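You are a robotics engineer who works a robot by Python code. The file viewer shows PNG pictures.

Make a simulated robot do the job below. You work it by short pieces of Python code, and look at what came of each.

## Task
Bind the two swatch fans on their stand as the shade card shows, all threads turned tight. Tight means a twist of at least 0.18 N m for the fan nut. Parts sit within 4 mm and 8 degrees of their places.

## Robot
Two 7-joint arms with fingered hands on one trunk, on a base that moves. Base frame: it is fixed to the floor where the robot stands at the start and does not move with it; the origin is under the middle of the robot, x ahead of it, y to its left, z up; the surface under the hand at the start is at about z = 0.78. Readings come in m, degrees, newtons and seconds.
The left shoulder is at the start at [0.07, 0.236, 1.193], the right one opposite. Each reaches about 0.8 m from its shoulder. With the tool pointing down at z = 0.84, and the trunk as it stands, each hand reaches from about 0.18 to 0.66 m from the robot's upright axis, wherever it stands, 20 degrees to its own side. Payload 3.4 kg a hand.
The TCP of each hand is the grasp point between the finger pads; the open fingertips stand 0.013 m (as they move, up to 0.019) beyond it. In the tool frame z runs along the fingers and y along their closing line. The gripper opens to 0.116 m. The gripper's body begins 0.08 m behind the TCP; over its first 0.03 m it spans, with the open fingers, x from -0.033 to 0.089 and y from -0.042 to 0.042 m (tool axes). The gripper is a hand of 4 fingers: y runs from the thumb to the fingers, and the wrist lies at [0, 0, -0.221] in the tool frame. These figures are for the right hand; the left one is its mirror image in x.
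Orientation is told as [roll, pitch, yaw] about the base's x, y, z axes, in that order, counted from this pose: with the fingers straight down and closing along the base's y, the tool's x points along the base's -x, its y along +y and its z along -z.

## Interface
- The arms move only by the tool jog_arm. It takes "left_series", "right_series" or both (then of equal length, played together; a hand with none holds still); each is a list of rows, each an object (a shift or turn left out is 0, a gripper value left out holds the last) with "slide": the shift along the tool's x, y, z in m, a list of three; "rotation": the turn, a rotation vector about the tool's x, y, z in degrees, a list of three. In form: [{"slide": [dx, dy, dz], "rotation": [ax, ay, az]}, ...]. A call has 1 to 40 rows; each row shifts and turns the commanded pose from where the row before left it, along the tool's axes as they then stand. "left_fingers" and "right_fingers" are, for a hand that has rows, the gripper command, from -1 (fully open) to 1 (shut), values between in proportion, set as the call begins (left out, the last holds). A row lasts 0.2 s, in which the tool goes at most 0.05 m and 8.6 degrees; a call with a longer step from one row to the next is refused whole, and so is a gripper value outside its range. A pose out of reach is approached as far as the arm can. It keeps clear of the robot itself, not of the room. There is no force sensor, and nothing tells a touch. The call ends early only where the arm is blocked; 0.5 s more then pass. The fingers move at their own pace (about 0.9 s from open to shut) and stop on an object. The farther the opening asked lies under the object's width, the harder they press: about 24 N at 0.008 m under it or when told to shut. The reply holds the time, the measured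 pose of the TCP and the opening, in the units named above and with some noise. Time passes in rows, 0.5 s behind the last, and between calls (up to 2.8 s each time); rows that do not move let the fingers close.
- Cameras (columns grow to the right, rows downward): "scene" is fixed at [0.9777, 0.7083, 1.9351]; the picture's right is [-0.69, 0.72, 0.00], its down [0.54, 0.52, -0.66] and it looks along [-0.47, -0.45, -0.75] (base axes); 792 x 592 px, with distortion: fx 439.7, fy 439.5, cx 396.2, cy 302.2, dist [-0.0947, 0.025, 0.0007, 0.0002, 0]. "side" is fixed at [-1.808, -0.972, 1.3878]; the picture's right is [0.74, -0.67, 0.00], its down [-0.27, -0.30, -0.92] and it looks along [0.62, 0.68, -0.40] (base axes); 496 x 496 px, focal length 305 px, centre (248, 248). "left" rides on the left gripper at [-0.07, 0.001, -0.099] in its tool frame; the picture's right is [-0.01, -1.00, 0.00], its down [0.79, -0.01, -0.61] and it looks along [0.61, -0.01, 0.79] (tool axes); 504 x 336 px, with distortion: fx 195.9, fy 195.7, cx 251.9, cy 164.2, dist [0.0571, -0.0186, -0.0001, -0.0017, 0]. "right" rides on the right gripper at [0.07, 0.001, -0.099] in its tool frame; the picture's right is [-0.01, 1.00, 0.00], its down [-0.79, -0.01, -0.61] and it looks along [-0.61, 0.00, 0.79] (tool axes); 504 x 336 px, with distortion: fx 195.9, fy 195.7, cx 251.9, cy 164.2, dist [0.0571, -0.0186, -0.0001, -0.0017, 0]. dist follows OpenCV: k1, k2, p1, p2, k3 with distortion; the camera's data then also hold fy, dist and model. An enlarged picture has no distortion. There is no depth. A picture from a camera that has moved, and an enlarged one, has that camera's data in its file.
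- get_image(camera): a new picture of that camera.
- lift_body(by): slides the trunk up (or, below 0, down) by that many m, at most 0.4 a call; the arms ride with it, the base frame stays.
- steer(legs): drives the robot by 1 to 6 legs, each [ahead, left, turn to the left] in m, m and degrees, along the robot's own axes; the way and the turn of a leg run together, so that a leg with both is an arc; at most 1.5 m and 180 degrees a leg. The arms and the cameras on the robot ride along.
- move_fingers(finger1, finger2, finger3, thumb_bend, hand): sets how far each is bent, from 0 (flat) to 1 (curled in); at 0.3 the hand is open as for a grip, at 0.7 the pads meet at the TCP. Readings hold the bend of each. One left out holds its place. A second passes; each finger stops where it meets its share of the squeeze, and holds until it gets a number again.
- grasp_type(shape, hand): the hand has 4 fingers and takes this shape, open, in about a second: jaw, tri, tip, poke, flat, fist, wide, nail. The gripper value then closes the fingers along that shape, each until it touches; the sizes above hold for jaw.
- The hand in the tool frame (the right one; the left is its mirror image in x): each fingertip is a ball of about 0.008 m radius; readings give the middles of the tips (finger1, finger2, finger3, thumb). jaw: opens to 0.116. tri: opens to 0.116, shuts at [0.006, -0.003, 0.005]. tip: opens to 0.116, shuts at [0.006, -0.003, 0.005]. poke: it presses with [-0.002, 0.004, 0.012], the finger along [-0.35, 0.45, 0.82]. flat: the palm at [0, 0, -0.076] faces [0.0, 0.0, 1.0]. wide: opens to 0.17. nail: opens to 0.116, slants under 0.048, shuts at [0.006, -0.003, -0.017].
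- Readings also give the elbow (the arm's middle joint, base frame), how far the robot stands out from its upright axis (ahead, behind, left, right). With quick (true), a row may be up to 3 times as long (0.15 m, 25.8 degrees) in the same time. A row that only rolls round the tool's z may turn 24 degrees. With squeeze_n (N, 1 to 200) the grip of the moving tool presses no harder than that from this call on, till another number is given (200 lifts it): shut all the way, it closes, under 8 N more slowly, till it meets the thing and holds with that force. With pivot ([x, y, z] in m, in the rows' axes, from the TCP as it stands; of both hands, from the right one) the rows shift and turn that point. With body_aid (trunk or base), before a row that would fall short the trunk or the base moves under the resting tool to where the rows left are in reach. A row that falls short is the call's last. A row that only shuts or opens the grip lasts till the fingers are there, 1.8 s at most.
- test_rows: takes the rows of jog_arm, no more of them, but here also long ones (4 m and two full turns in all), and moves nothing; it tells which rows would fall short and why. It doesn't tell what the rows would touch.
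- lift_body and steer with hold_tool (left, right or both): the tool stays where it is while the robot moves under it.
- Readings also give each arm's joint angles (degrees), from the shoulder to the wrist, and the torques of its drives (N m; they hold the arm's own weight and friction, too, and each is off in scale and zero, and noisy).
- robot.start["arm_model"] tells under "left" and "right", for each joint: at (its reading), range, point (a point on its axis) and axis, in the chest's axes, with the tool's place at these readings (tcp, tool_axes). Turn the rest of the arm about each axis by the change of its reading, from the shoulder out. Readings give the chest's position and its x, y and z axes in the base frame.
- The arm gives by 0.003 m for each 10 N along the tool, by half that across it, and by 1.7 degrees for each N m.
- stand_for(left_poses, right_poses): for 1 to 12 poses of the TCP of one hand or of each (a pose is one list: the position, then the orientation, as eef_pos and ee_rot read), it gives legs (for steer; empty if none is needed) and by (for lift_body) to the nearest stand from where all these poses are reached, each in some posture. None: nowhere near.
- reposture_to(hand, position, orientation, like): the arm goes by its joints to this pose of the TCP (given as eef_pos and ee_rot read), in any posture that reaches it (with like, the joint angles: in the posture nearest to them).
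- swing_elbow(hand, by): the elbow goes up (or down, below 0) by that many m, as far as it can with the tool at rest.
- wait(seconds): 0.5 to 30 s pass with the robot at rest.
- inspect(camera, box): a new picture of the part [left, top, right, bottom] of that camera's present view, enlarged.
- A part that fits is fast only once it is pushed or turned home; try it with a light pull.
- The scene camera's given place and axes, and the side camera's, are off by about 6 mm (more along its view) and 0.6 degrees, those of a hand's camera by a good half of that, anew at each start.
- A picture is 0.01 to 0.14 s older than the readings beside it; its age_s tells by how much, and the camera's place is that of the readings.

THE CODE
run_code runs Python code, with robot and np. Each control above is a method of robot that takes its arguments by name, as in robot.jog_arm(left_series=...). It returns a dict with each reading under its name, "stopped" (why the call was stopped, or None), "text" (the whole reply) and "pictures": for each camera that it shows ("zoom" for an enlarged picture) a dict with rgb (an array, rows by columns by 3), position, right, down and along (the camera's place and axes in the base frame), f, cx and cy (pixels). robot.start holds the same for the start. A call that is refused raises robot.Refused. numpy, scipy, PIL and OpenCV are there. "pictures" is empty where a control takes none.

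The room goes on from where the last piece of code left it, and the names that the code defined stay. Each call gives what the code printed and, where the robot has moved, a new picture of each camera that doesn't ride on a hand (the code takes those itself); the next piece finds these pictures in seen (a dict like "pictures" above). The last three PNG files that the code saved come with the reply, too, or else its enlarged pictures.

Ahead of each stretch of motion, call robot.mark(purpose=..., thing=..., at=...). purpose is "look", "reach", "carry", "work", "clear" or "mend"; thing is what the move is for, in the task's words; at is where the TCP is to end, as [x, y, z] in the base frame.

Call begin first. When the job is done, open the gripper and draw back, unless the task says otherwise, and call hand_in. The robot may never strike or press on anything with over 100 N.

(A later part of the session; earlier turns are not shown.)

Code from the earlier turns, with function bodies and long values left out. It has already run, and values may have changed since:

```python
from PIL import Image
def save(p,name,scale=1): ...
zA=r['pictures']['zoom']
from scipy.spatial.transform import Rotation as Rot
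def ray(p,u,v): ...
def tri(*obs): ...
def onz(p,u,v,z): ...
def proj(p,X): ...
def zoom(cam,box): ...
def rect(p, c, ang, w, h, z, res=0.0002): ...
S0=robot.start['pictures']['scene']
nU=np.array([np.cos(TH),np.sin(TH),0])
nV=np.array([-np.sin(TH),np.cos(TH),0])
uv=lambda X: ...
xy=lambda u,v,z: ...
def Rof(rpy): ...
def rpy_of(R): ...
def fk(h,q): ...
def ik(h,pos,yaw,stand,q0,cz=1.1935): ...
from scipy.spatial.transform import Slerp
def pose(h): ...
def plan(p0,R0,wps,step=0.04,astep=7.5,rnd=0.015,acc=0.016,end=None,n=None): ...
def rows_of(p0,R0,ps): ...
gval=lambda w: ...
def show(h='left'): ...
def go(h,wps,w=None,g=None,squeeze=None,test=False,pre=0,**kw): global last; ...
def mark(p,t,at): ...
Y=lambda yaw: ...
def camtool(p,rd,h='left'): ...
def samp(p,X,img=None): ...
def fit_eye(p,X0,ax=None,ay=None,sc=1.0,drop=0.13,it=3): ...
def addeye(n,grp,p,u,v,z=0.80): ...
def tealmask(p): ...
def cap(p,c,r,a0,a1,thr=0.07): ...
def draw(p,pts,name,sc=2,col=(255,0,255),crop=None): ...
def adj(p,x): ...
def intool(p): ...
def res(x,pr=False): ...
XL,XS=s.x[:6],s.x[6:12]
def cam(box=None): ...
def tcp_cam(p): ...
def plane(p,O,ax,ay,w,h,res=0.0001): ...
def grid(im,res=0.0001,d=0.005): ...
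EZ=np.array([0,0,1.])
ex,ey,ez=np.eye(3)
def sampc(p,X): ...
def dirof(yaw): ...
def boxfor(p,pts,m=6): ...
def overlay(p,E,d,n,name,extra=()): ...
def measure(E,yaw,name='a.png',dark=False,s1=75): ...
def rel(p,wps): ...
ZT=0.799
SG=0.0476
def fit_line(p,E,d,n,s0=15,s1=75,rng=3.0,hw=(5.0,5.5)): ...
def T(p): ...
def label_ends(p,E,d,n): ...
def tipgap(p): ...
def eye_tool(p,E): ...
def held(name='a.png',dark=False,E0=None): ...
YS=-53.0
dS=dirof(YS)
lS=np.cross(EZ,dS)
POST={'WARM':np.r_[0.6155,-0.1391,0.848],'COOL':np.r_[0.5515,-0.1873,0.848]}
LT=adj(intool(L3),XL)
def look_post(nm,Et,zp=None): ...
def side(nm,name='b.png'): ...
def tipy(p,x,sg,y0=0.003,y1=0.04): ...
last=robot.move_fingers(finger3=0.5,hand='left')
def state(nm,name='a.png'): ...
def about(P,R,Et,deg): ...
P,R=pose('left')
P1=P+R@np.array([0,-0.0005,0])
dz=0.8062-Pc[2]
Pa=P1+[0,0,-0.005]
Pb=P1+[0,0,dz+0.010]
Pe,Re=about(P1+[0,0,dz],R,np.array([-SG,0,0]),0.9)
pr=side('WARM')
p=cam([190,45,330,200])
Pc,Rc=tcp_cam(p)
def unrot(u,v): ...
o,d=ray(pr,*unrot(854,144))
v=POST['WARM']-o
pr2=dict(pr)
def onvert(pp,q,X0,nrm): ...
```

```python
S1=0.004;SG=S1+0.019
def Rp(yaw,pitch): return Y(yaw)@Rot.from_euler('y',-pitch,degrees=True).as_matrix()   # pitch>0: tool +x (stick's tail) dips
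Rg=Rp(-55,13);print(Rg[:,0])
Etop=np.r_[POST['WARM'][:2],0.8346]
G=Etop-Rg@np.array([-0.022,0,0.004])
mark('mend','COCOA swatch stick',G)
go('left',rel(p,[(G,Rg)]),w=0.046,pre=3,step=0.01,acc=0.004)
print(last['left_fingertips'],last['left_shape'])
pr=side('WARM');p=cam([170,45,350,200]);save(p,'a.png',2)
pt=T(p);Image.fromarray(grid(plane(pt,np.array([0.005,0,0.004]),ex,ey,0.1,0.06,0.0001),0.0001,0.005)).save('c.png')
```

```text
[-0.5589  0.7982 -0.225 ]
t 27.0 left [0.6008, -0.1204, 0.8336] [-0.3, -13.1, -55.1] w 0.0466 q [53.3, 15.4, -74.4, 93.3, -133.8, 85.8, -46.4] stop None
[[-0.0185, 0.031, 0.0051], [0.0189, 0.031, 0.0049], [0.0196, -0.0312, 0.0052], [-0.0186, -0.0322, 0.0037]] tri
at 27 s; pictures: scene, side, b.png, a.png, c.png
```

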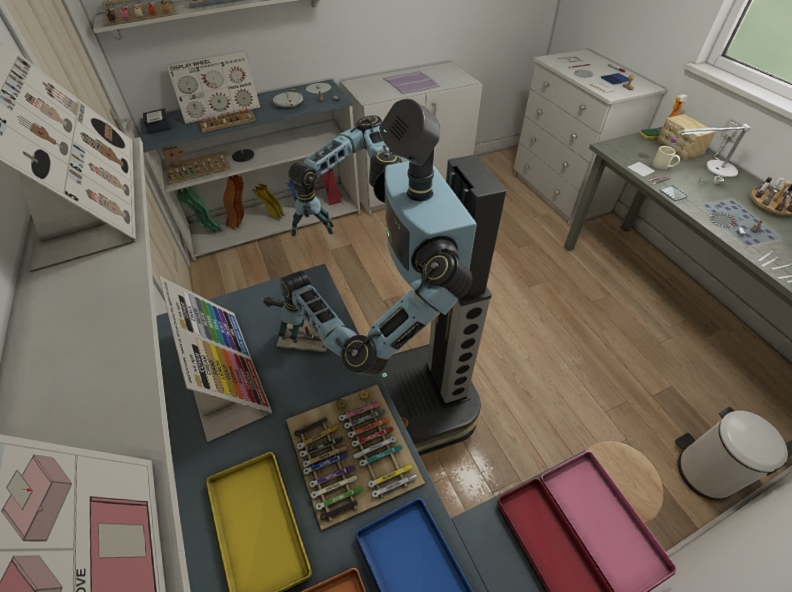

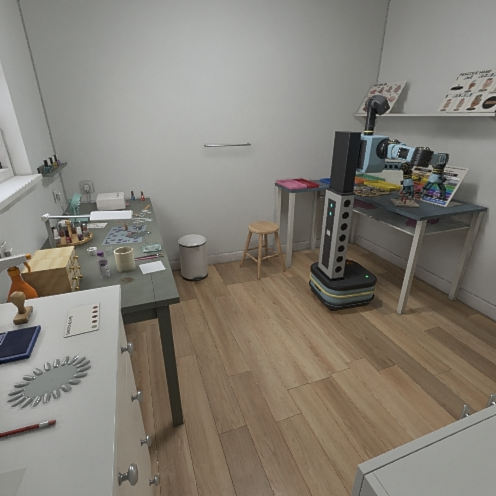

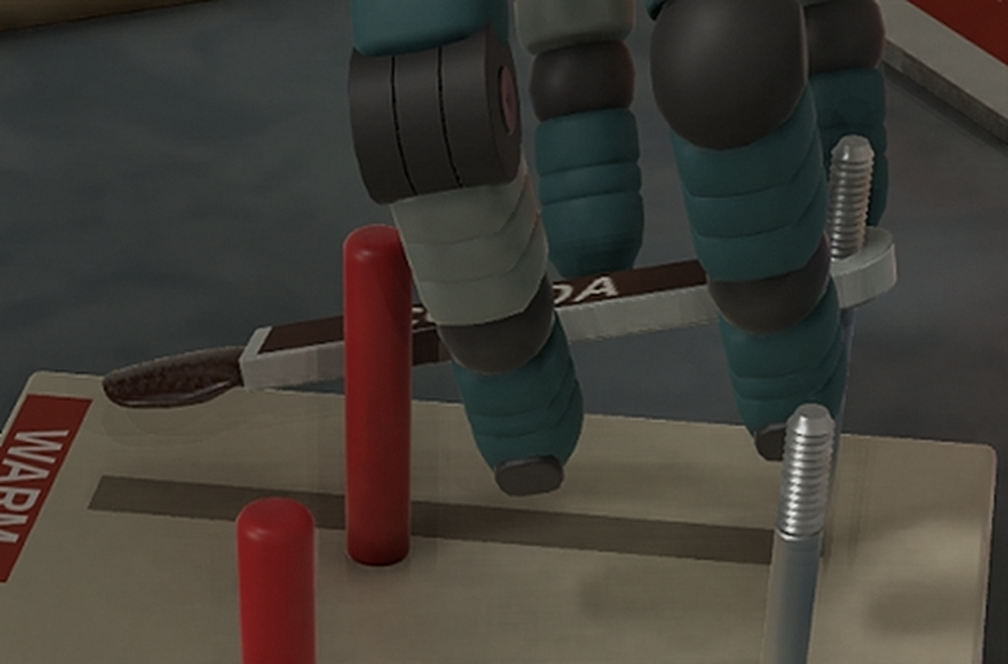

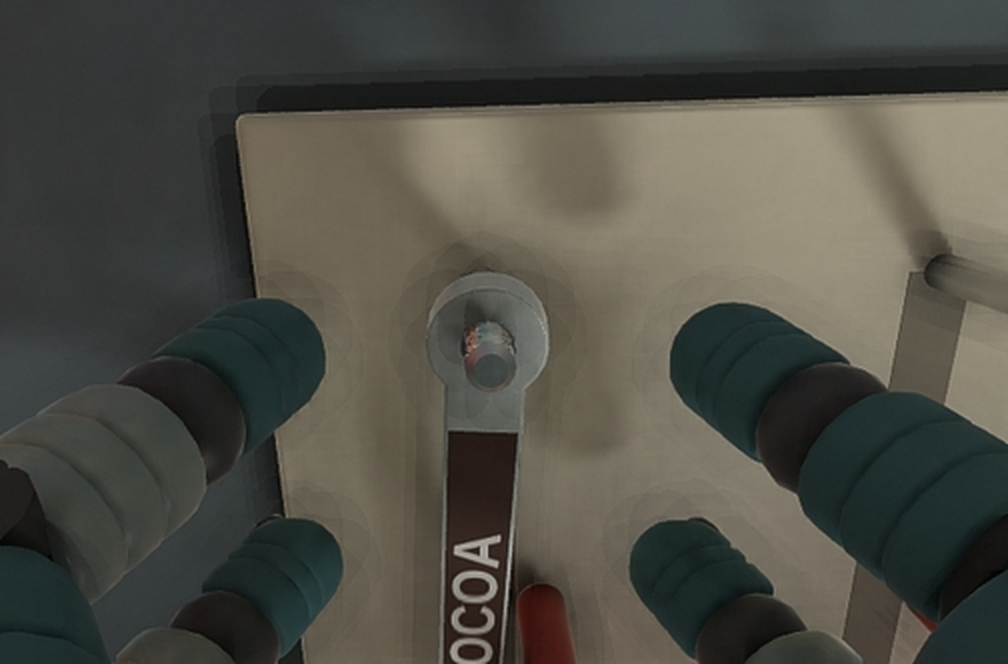

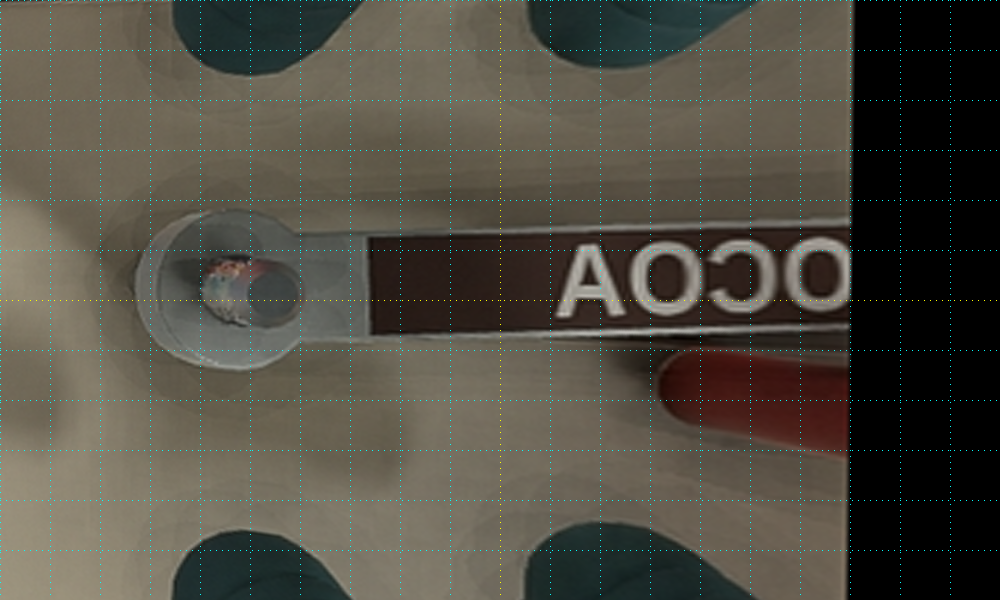

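```python
P,R=pose('left');Pc,Rc=tcp_cam(p);Et=np.array([-0.0213,0.0,0.0065])
P1=P+R@np.array([0,0.001,0]);Ec=P1+R@Et
Rl=R@Rc.T@Y(-54.5);P2=Ec-Rl@Et
mark('mend','COCOA swatch stick',P2)
rows=rows_of(P,R,[(P1,R)]*6)
sl=Slerp([0,1],Rot.from_matrix([R,Rl]))
rows+=rows_of(P1,R,[(Ec-sl(t).as_matrix()@Et,sl(t).as_matrix()) for t in(0.15,0.5,0.85,1)])
last=robot.jog_arm(left_series=rows,left_fingers=1.0,squeeze_n=12);show();print(last['left_fingertips'])
pr=side('WARM');p=cam([190,65,330,200]);save(p,'a.png',2)
pt=T(p);Image.fromarray(grid(plane(pt,np.array([0.005,0,0.004]),ex,ey,0.1,0.04,0.0001),0.0001,0.005)).save('c.png')
```

```text
t 29.5 left [0.6018, -0.1201, 0.8396] [-0.1, -0.1, -54.7] w 0.0088 q [57.6, 7.5, -72.6, 79.0, -124.0, 94.4, -51.9] stop None
[[-0.0197, 0.012, 0.0044], [0.0195, 0.0113, 0.0045], [0.0196, -0.0101, 0.0043], [-0.0182, -0.0111, 0.0038]]
at 30 s; pictures: scene, side, b.png, a.png, c.png
```

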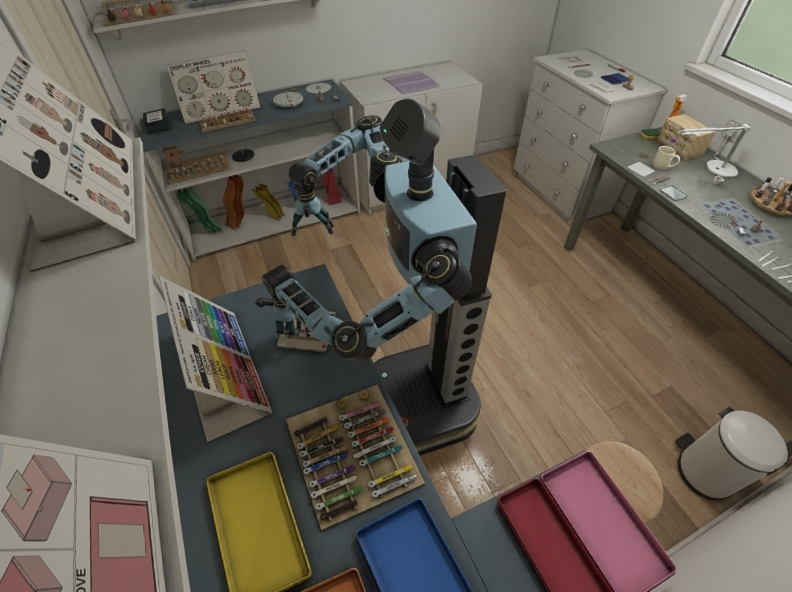

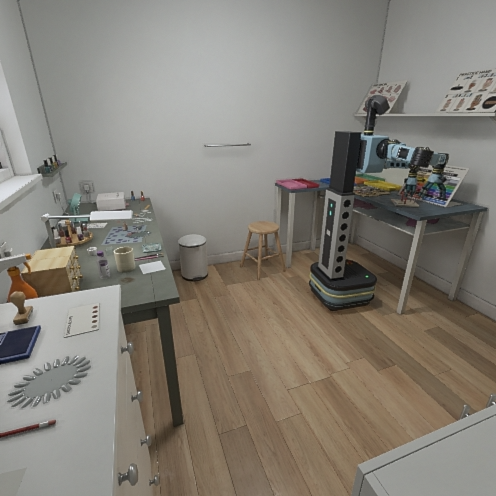

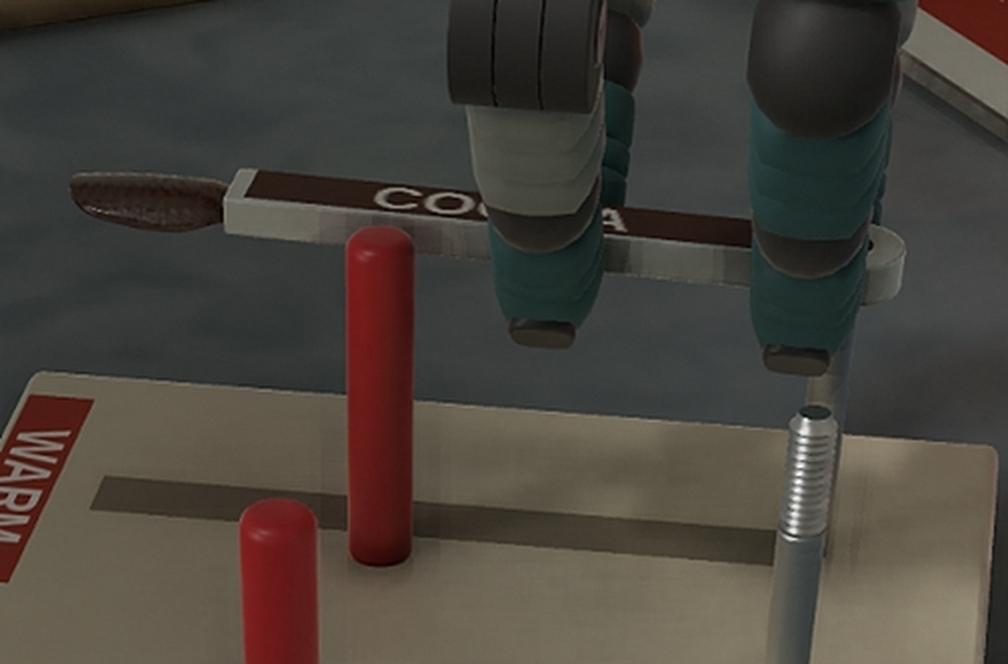

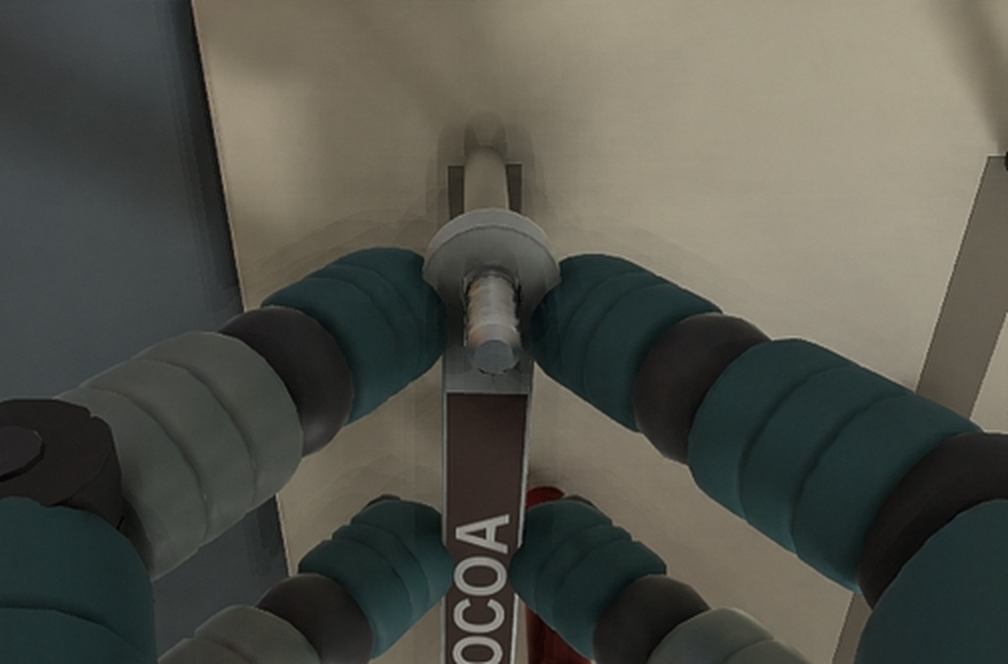

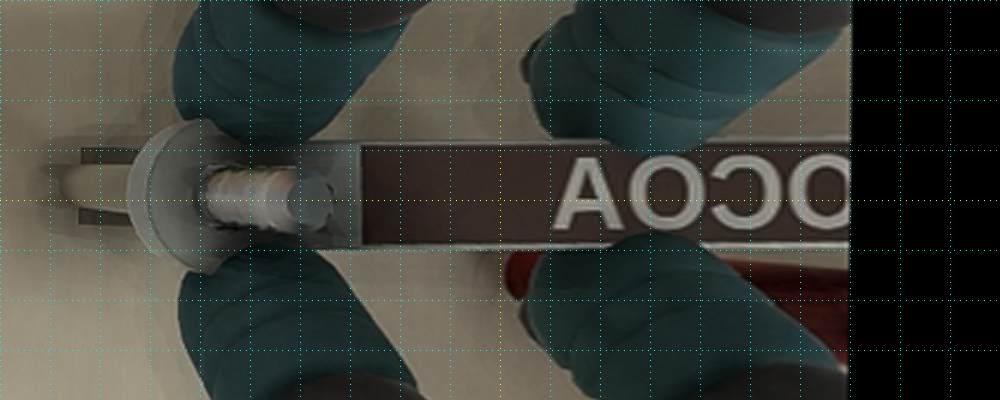

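```python
P,R=pose('left');Pc,Rc=tcp_cam(p);print(Pc,rpy_of(Rc))
dz=0.8060-Pc[2];Et=np.array([-0.0222,0.0005,0.004])
Pb=P+[0,0,dz+0.008];Pe,Re=about(P+[0,0,dz],R,Et,1.6)
mark('carry','COCOA swatch stick',Pe)
go('left',[(Pb,None),(Pe,Re)],step=0.008,acc=0.004,rnd=0)
def top(nm,z,name='c.png',box=[170,40,350,200]):
    p=cam(box);X=POST[nm].copy();X[2]=z
    Image.fromarray(grid(plane(p,X+0.045*dS,-dS*-1,lS,0.13,0.05,0.0001),0.0001,0.005)).save(name);return p
pr=side('WARM');p=top('WARM',0.802);save(p,'a.png',2);print(last['left_fingertips'])
```

```text
[ 0.602  -0.1197  0.8389] [ -0.1264  -0.0853 -54.6821]
t 31.1 left [0.6018, -0.1204, 0.8068] [0.0, 0.1, -53.1] w 0.0088 q [55.6, 6.6, -74.6, 75.2, -125.7, 90.4, -51.7] stop None
[[-0.0187, 0.0122, 0.0038], [0.0195, 0.0113, 0.0045], [0.0196, -0.0101, 0.0043], [-0.0182, -0.0111, 0.0038]]
at 31 s; pictures: scene, side, b.png, c.png, a.png
```

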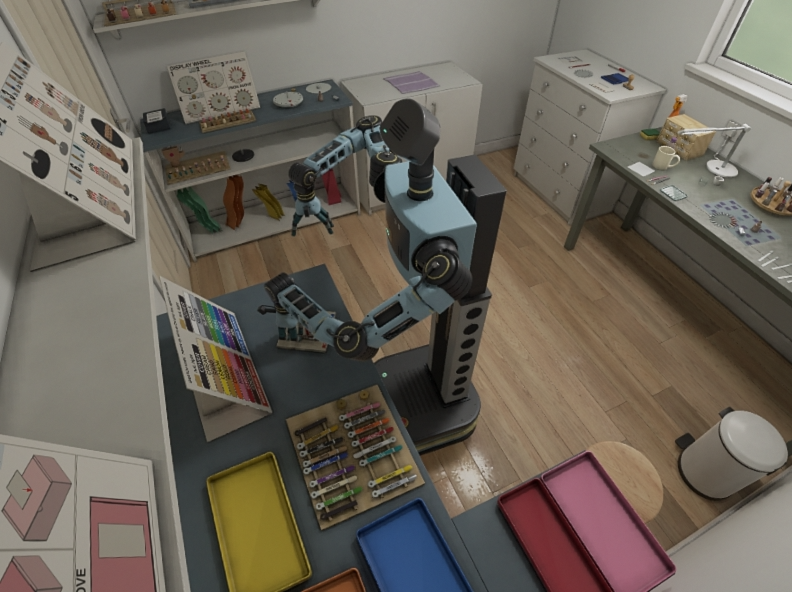

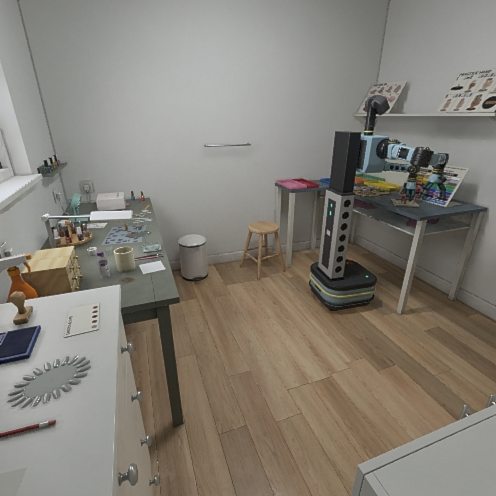

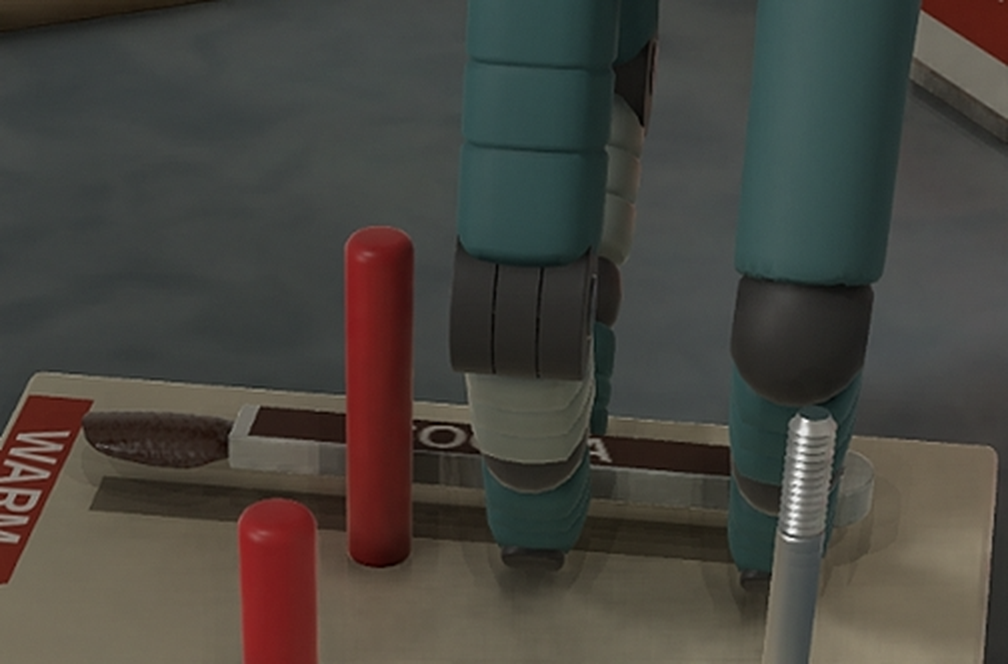

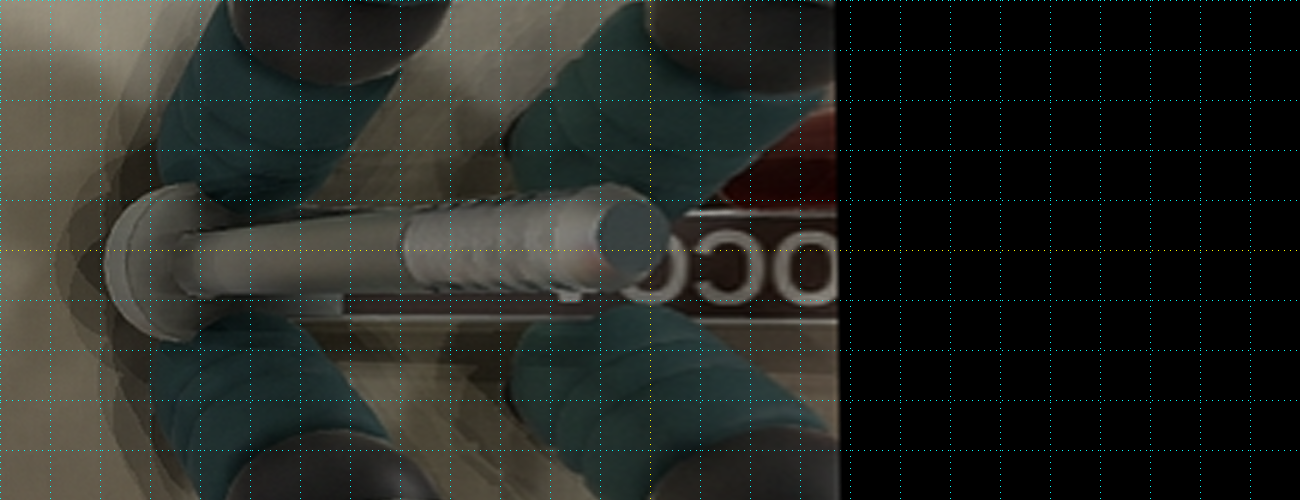

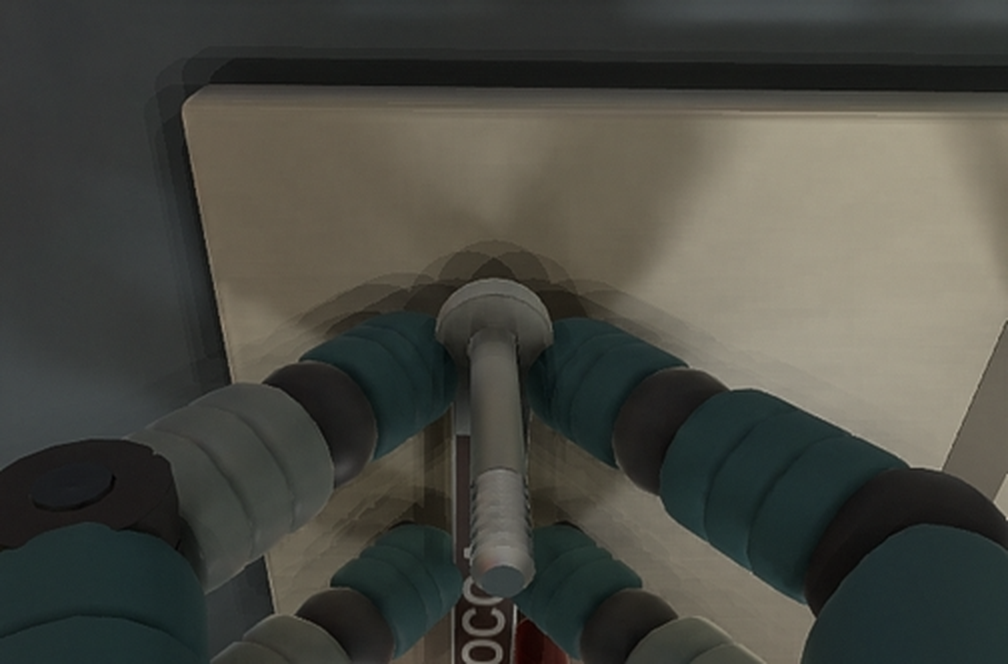

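```python
P,R=pose('left')
mark('clear','COCOA swatch stick',P+[0,0,0.068])
go('left',[(P+[0,0,0.068],None)],w=0.024,pre=3,step=0.025,acc=0.01)
pr=side('WARM');p=top('WARM',0.797,box=[170,20,350,170]);save(p,'a.png',2);print(last['left_fingertips'])
```

```text
t 33.7 left [0.6024, -0.1214, 0.8749] [0.1, 0.0, -53.1] w 0.0245 q [59.6, 7.3, -70.0, 81.6, -122.7, 99.0, -49.3] stop None
[[-0.0186, 0.0208, 0.0059], [0.0193, 0.02, 0.0043], [0.0186, -0.0207, 0.0037], [-0.0185, -0.0206, 0.0053]]
at 34 s; pictures: scene, side, b.png, c.png, a.png
```

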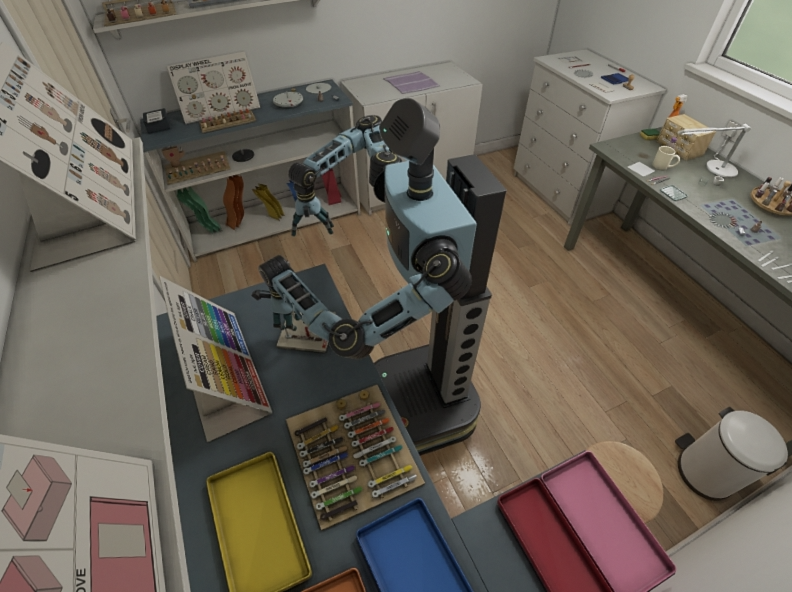

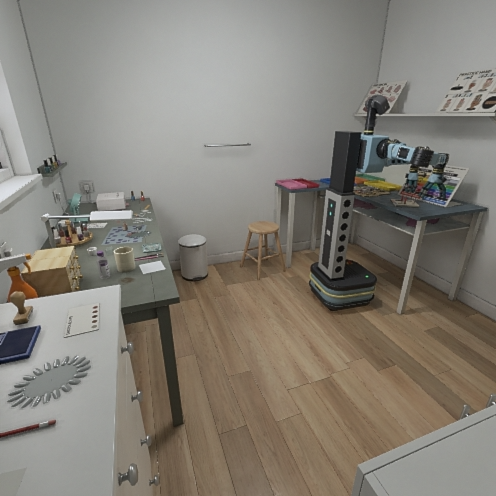

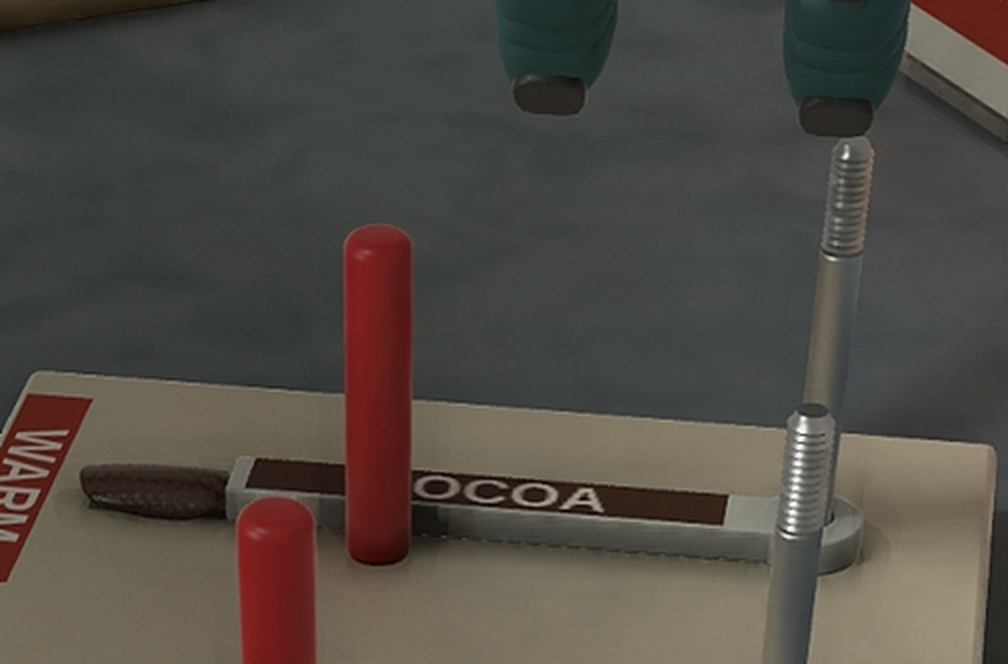

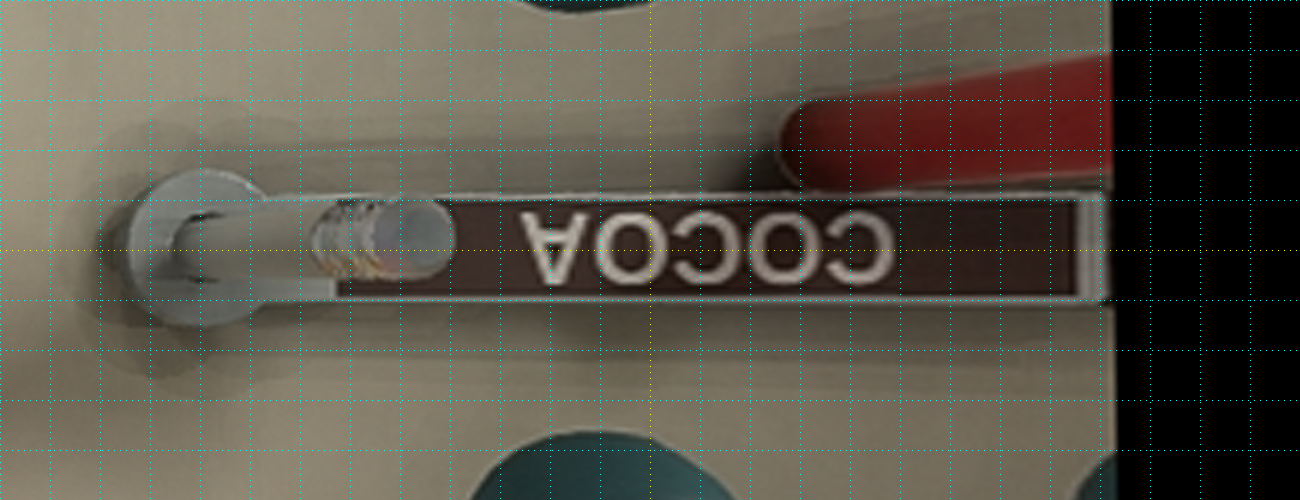

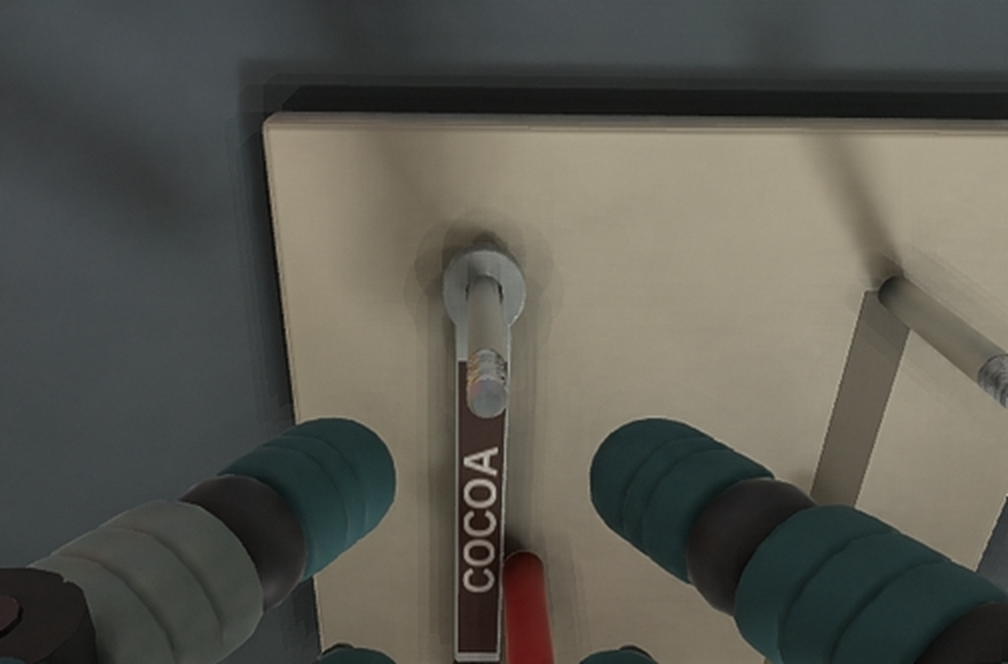

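```python
S0a=adj(S0,XS)
def scene_at(X,r=0.07):
    q=proj(S0a,X)[0];k=440*r/np.linalg.norm(X-S0a['position']);return adj(zoom('scene',[q[0]-k*1.33,q[1]-k,q[0]+k*1.33,q[1]+k]),XS)
_,f0=rect(zA,(0.74,0.29),-22,0.40,0.32,0.804,0.0003)
PX=dict(SILVER=((209,635),(207,930)),LEMON=((299,635),(301,930)),TEAL=((498,635),(498,930)),CHALK=((591,965),(586,670)),CHERRY=((692,635),(690,930)),CORAL=((788,635),(787,930)),SLATE=((885,635),(884,930)),ROSE=((977,617),(972,912)),
 COVER1=((208,178),(209,466)),MOSS=((299,171),(299,466)),CREAM=((406,164),(405,459)),PLUM=((498,178),(497,472)),NAVY=((627,164),(630,459)),SAND=((691,178),(692,472)),INK=((788,178),(786,472)),GOLD=((868,178),(906,469)),COVER2=((1000,191),(1024,480)))
zAa=adj(zA,XS);MAP={}
for n,(a,b) in PX.items():
    E,Tl=[onz(zAa,*proj(zA,f0(*q))[0],ZT) for q in(a,b)];d=E-Tl;yaw=np.degrees(np.arctan2(d[1],d[0]))
    if not n.startswith('COVER'):
        ps=scene_at(E+0.04*dirof(yaw));E,ri,ro,e=fit_eye(ps,E);yaw+=np.degrees(fit_line(ps,E,dirof(yaw),EZ,s1=85)[1])
    MAP[n]=[E,yaw];print(n,E,uv(E)[:2],round(yaw,1))
S1=0.005;SG=S1+0.019
def to_pick(n,w=0.015,lat=0.0,h=0.014,via=None,sg=None,dark=False):
    E,yaw=MAP[n];sg=SG if sg is None else sg
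    G=E+sg*dirof(yaw)+lat*Y(yaw)[:,1];G[2]=ZT+0.005
    P,R=pose('left');H=G+[0,0,h];mark('reach',n+' swatch stick',G)
    m=H+(P-H)*0.12;m[2]=H[2]+0.03
    go('left',(via or [])+[(m,Y(yaw)),(H,None)],w=w,step=0.046)
    return look_pick(n,dark)
def look_pick(n,dark=False):
    E,yaw=MAP[n];E=E.copy();E[2]=ZT
    E,yaw,p=measure(E,yaw,'a.png',dark=dark,s1=80);MAP[n]=[E,yaw]
    le=label_ends(p,E,dirof(yaw),EZ);print('eye in tool',eye_tool(p,E)*1000,'hand yaw',rpy_of(tcp_cam(p)[1]),'label',le)
    return p
p=to_pick('CHERRY',lat=0.001)
```

```text
SILVER [0.7674 0.4183 0.799 ] [0.5548 0.6753] -22.1
LEMON [0.7574 0.3935 0.799 ] [0.5548 0.6486] -22.0
TEAL [0.7347 0.3377 0.799 ] [0.5547 0.5884] -22.1
CHALK [0.6324 0.3496 0.799 ] [0.4554 0.5611] 158.6
CHERRY [0.713  0.2841 0.799 ] [0.5546 0.5305] -22.1
CORAL [0.7019 0.2571 0.799 ] [0.5545 0.5013] -22.1
SLATE [0.6911 0.2304 0.799 ] [0.5544 0.4725] -22.1
ROSE [0.6854 0.2028 0.799 ] [0.5595 0.4448] -22.8
COVER1 [0.8944 0.3668 0.799 ] [0.6919 0.6752] -22.0
MOSS [0.8858 0.3406 0.799 ] [0.6937 0.6476] -22.1
CREAM [0.876  0.3103 0.799 ] [0.6959 0.6158] -22.1
PLUM [0.8616 0.2862 0.799 ] [0.6917 0.5881] -22.1
NAVY [0.8507 0.2488 0.799 ] [0.6955 0.5493] -21.5
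SAND [0.8397 0.2324 0.799 ] [0.6915 0.5301] -22.1
INK [0.829  0.2055 0.799 ] [0.6916 0.5011] -22.1
GOLD [0.82   0.1833 0.799 ] [0.6917 0.4771] -14.7
COVER2 [0.8015 0.1478 0.799 ] [0.6877 0.4373] -17.5
t 37.2 left [0.6885, 0.2943, 0.8165] [-0.2, -0.1, -22.1] w 0.0157 q [27.7, 88.7, -57.0, 118.2, -105.8, 64.8, -51.8] stop None
eye [0.7155 0.2842 0.799 ] ri,ro,e 3.52 7.78 0.05 yaw -22.1 line off mm -0.1 0.77
eye in tool [-26.8644  -0.7033  16.9164] hand yaw [ -0.2241  -0.1192 -22.0546] label [12.98 86.84]
at 37 s; pictures: scene, side, a.png
```

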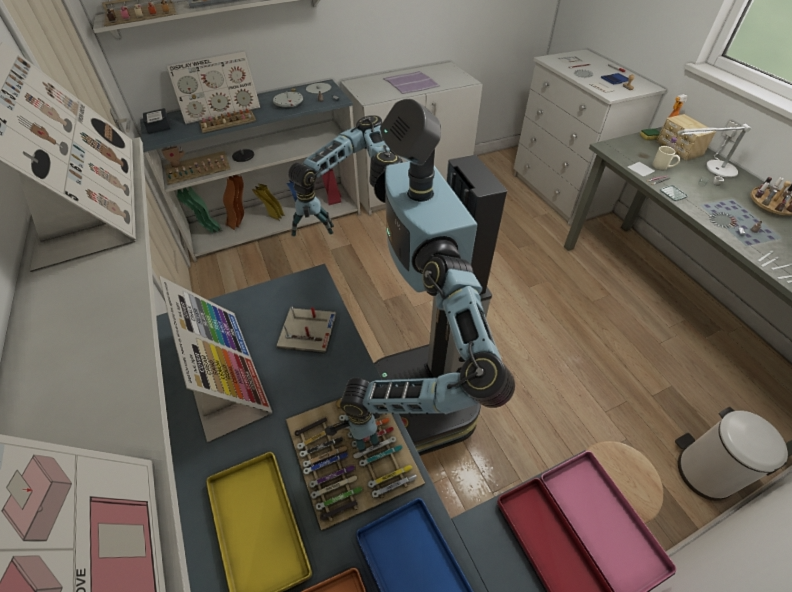

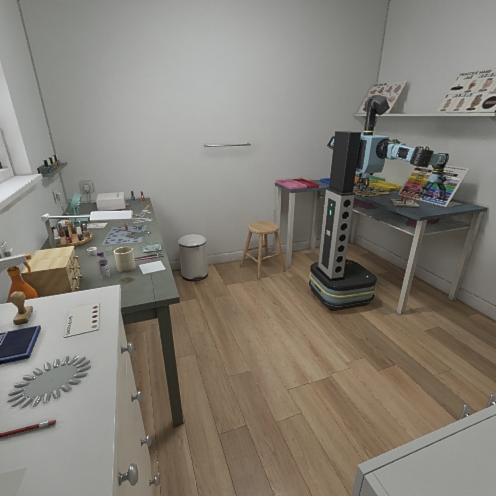

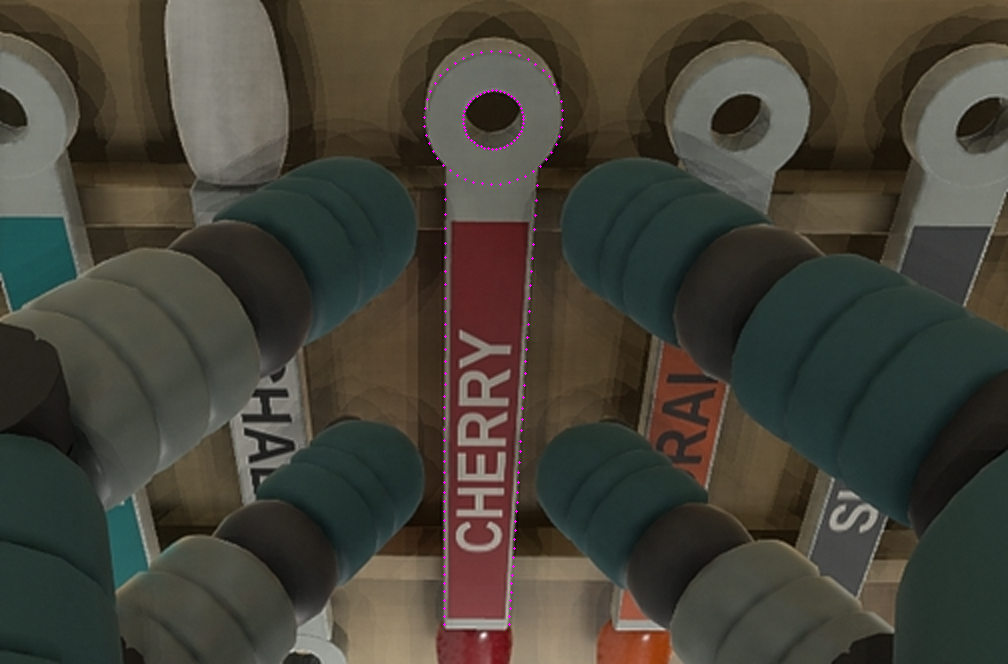

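```python
def depth_check(n,others):
    full=cam();E=MAP[n][0];off=E-MAP0[n][0];Es=[]
    for o in others:
        X=MAP0[o][0]+off;pp=cam(boxfor(full,[X+0.015*nU+0.015*nV,X-0.015*nU-0.015*nV,X+0.015*nU-0.015*nV,X-0.015*nU+0.015*nV]))
        Es.append(fit_eye(pp,X)[0])
    d=np.linalg.norm(Es[0]-Es[-1]);d0=np.linalg.norm(MAP0[others[0]][0]-MAP0[others[-1]][0]);hh=full['position'][2]-E[2]
    print('spacing',d*1000,d0*1000,'plane lower by mm',hh*(d0/d-1)*1000);return hh*(d0/d-1)
MAP0={k:[v[0].copy(),v[1]] for k,v in MAP.items()};MAP0['CHERRY'][0]=np.r_[0.7130,0.2841,ZT]
dz=depth_check('CHERRY',['TEAL','SLATE']);print(tipgap(p),tcp_cam(p)[0],pose('left')[0])
```

```text
spacing 114.68183453534675 115.8465476848323 plane lower by mm 1.157611129665719
[ 4.15  7.3  -4.35 -4.45] [0.6908 0.295  0.8159] [0.6885 0.2943 0.8165]
at 37 s; pictures: 125_zoom.png, 126_zoom.png
```

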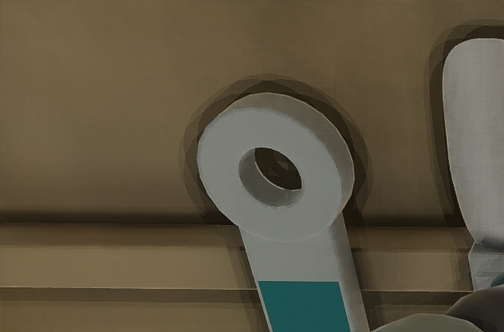

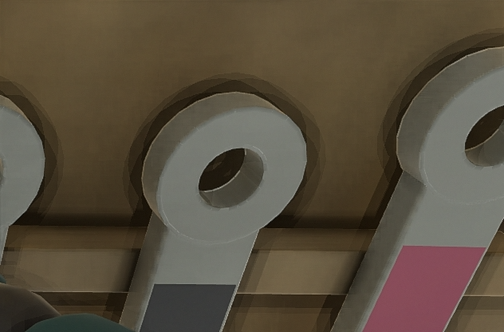

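```python
def descend(n,p,dz,lat0=0.0,lat1=0.0,sg=None,up=0.0003):
    E,yaw=MAP[n];sg=SG if sg is None else sg
    E=onz(p,*proj(p,E)[0],E[2]-dz);R=Y(yaw);ly=R[:,1]
    G=E+sg*dirof(yaw)+[0,0,0.005+up]+0.00015*ly
    mark('reach',n+' swatch stick',G+lat1*ly)
    go('left',rel(p,[(G+lat0*ly+[0,0,0.008],R),(G+lat0*ly+[0,0,0.005],R),(G+lat1*ly,R)]),step=0.005,acc=0.006,rnd=0)
    return look_grip(sg)
def look_grip(sg=None,name='b.png'):
    sg=SG if sg is None else sg
    p=cam([165,75,350,200]);pt=T(p)
    Image.fromarray(grid(plane(pt,np.array([0.0,0,0.005]),-ey,-ex,0.09,0.075,0.0001),0.0001,0.005)).save(name)
    E,ri,ro,e=fit_eye(pt,np.array([-sg,0,0.005]));print('eye in tool',E*1000,round(ri,2),round(ro,2),round(e,2),last['left_fingertips'])
    return p,E
p,Et=descend('CHERRY',p,dz,lat0=0.0008,lat1=0.002)
```

```text
t 38.2 left [0.6933, 0.2946, 0.8047] [0.2, -0.1, -22.1] w 0.0157 q [27.0, 86.7, -57.5, 116.1, -107.6, 64.3, -51.9] stop None
eye in tool [-23.7281  -1.3098   5.    ] 3.57 7.87 0.05 [[-0.0189, 0.0159, 0.0054], [0.0197, 0.0153, 0.0048], [0.0196, -0.015, 0.0047], [-0.0196, -0.0158, 0.0035]]
at 38 s; pictures: scene, side, b.png
```

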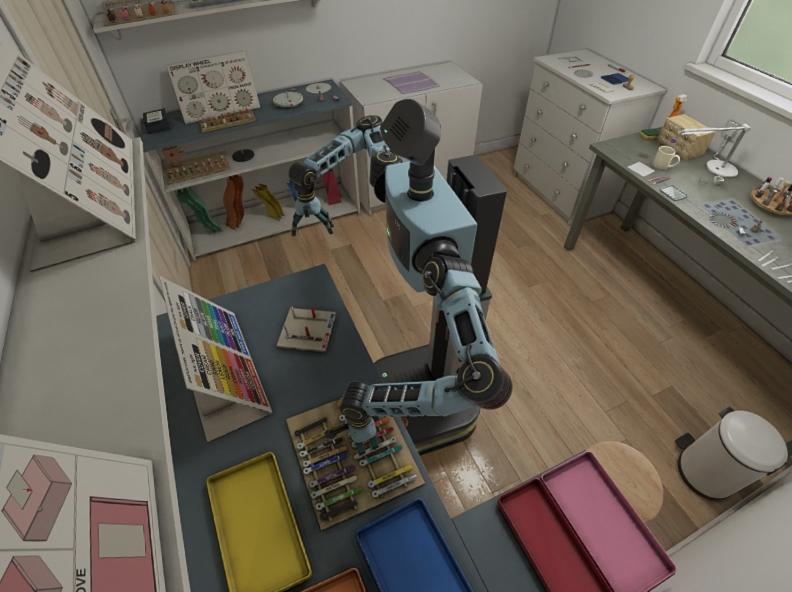

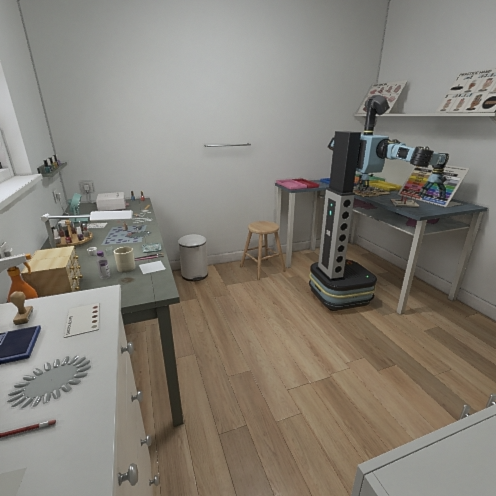

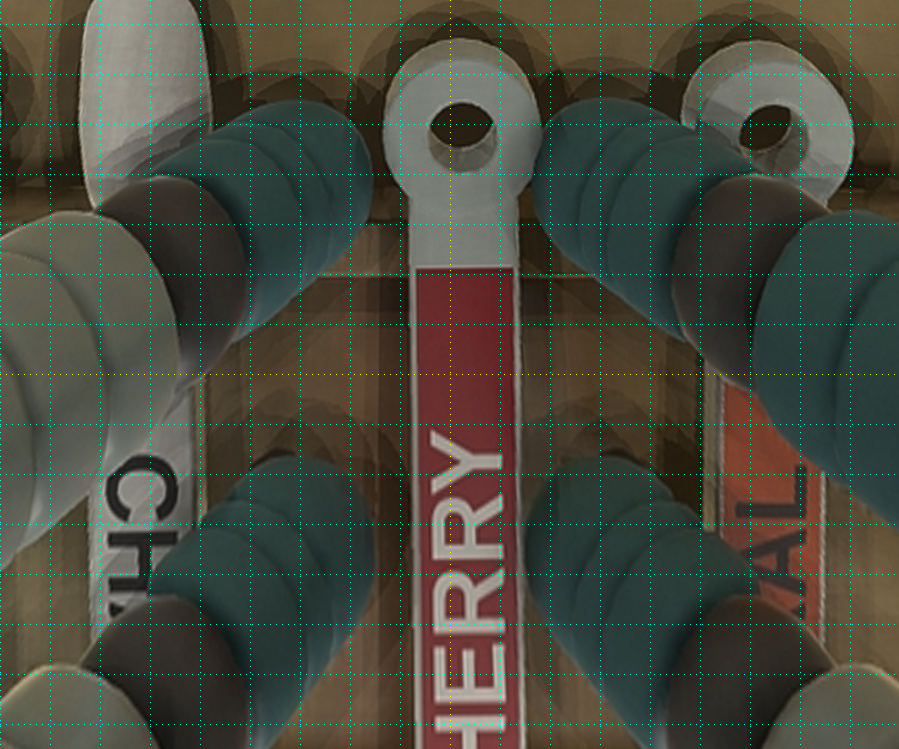

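```python
def rpose(h): return np.array(last[h+'_eef_pos'],float),Rof(last[h+'_ee_rot'])
Pc,Rc=tcp_cam(p);Pr,Rr=rpose('left')
CMD={'left':((Pc+Pr)/2,Rot.from_matrix([Rc,Rr]).mean().as_matrix()),'right':rpose('right')}
def pose(h): return CMD[h][0].copy(),CMD[h][1].copy()
def run(h,ps,pre=0,w=None,g=None,squeeze=None):
    global last
    p0,R0=pose(h);rows=[{}]*pre+rows_of(p0,R0,ps);a={h+'_series':rows}
    if w is not None: a[h+'_fingers']=gval(w)
    if g is not None: a[h+'_fingers']=g
    if squeeze is not None: a['squeeze_n']=squeeze
    last=robot.jog_arm(**a)
    if ps: CMD[h]=(ps[-1][0].copy(),ps[-1][1].copy())
    if last['stopped']: print('STOPPED',last['text']);CMD[h]=rpose(h)
    show(h);print('   reading-cmd mm',np.round((rpose(h)[0]-CMD[h][0])*1000,1),'rows',len(rows));return last
def go(h,wps,w=None,g=None,squeeze=None,test=False,pre=0,**kw):
    p0,R0=pose(h);ps=plan(p0,R0,wps,**kw)
    if test: return robot.test_rows(**{h+'_series':rows_of(p0,R0,ps)})['text']
    return run(h,ps,pre,w,g,squeeze)
OFFP={'WARM':np.zeros(3),'COOL':np.zeros(3)}
def carry(n,nm,Et,clear=0.004,ahead=0.002,yaw=None,pre=4,lift=0.02,extra=None):
    P,R=pose('left');Rg=Y(YS-1.5 if yaw is None else yaw)
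    H=POST[nm]+[0,0,0.005+clear]-ahead*dS-Rg@np.r_[Et[0],0,Et[2]]+OFFP[nm]
    a=P+[0,0,lift];b=P+(H-P)*0.3;b[2]=H[2]+0.012;c=H+(P-H)*0.08;c[2]=H[2]+0.012
    mark('carry',n+' swatch stick',H)
    go('left',[(a,None)]+(extra or [(b,Slerp([0,1],Rot.from_matrix([R,Rg]))(0.3).as_matrix())])+[(c,Rg),(H,None)],g=1.0,squeeze=8,pre=pre,step=0.046,acc=0.014,end=0.009,rnd=0.008)
    return look_post(nm,Et)
def look_post(nm,Et,dark=False):
    q=proj(LT,Et)[0];p=cam([q[0]-40,q[1]-40,q[0]+40,q[1]+24]);Pc,Rc=tcp_cam(p);pt=T(p)
    X=POST[nm];Xt=Rc.T@(X-Pc)
    im=grid(plane(pt,Et,-ey,-ex,0.02,0.028,0.00004),0.00004,0.002)
    im2=grid(plane(pt,np.r_[Et[:2],Xt[2]],-ey,-ex,0.02,0.028,0.00004),0.00004,0.002)
    Image.fromarray(np.hstack([im,im2])).save('a.png');side(nm)
    print('post in tool (by readings)',Xt*1000,'eye',Et*1000,rpy_of(Rc),last['left_fingertips']);return p
Et=np.array([-0.0237,0,0.005])
p=carry('CHERRY','WARM',Et)
```

```text
t 42.4 left [0.6006, -0.1227, 0.864] [-0.2, 0.0, -54.5] w 0.009 q [59.1, 7.3, -70.8, 80.6, -122.9, 97.6, -51.0] stop None
   reading-cmd mm [-2.1 -0.9  2. ] rows 17
post in tool (by readings) [-20.5366   0.5659  14.5373] eye [-23.7   0.    5. ] [ -0.1218   0.0732 -54.4125] [[-0.0197, 0.0107, 0.0051], [0.0184, 0.011, 0.0035], [0.0191, -0.0113, 0.0047], [-0.0196, -0.0119, 0.0044]]
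at 42 s; pictures: scene, side, a.png, b.png
```

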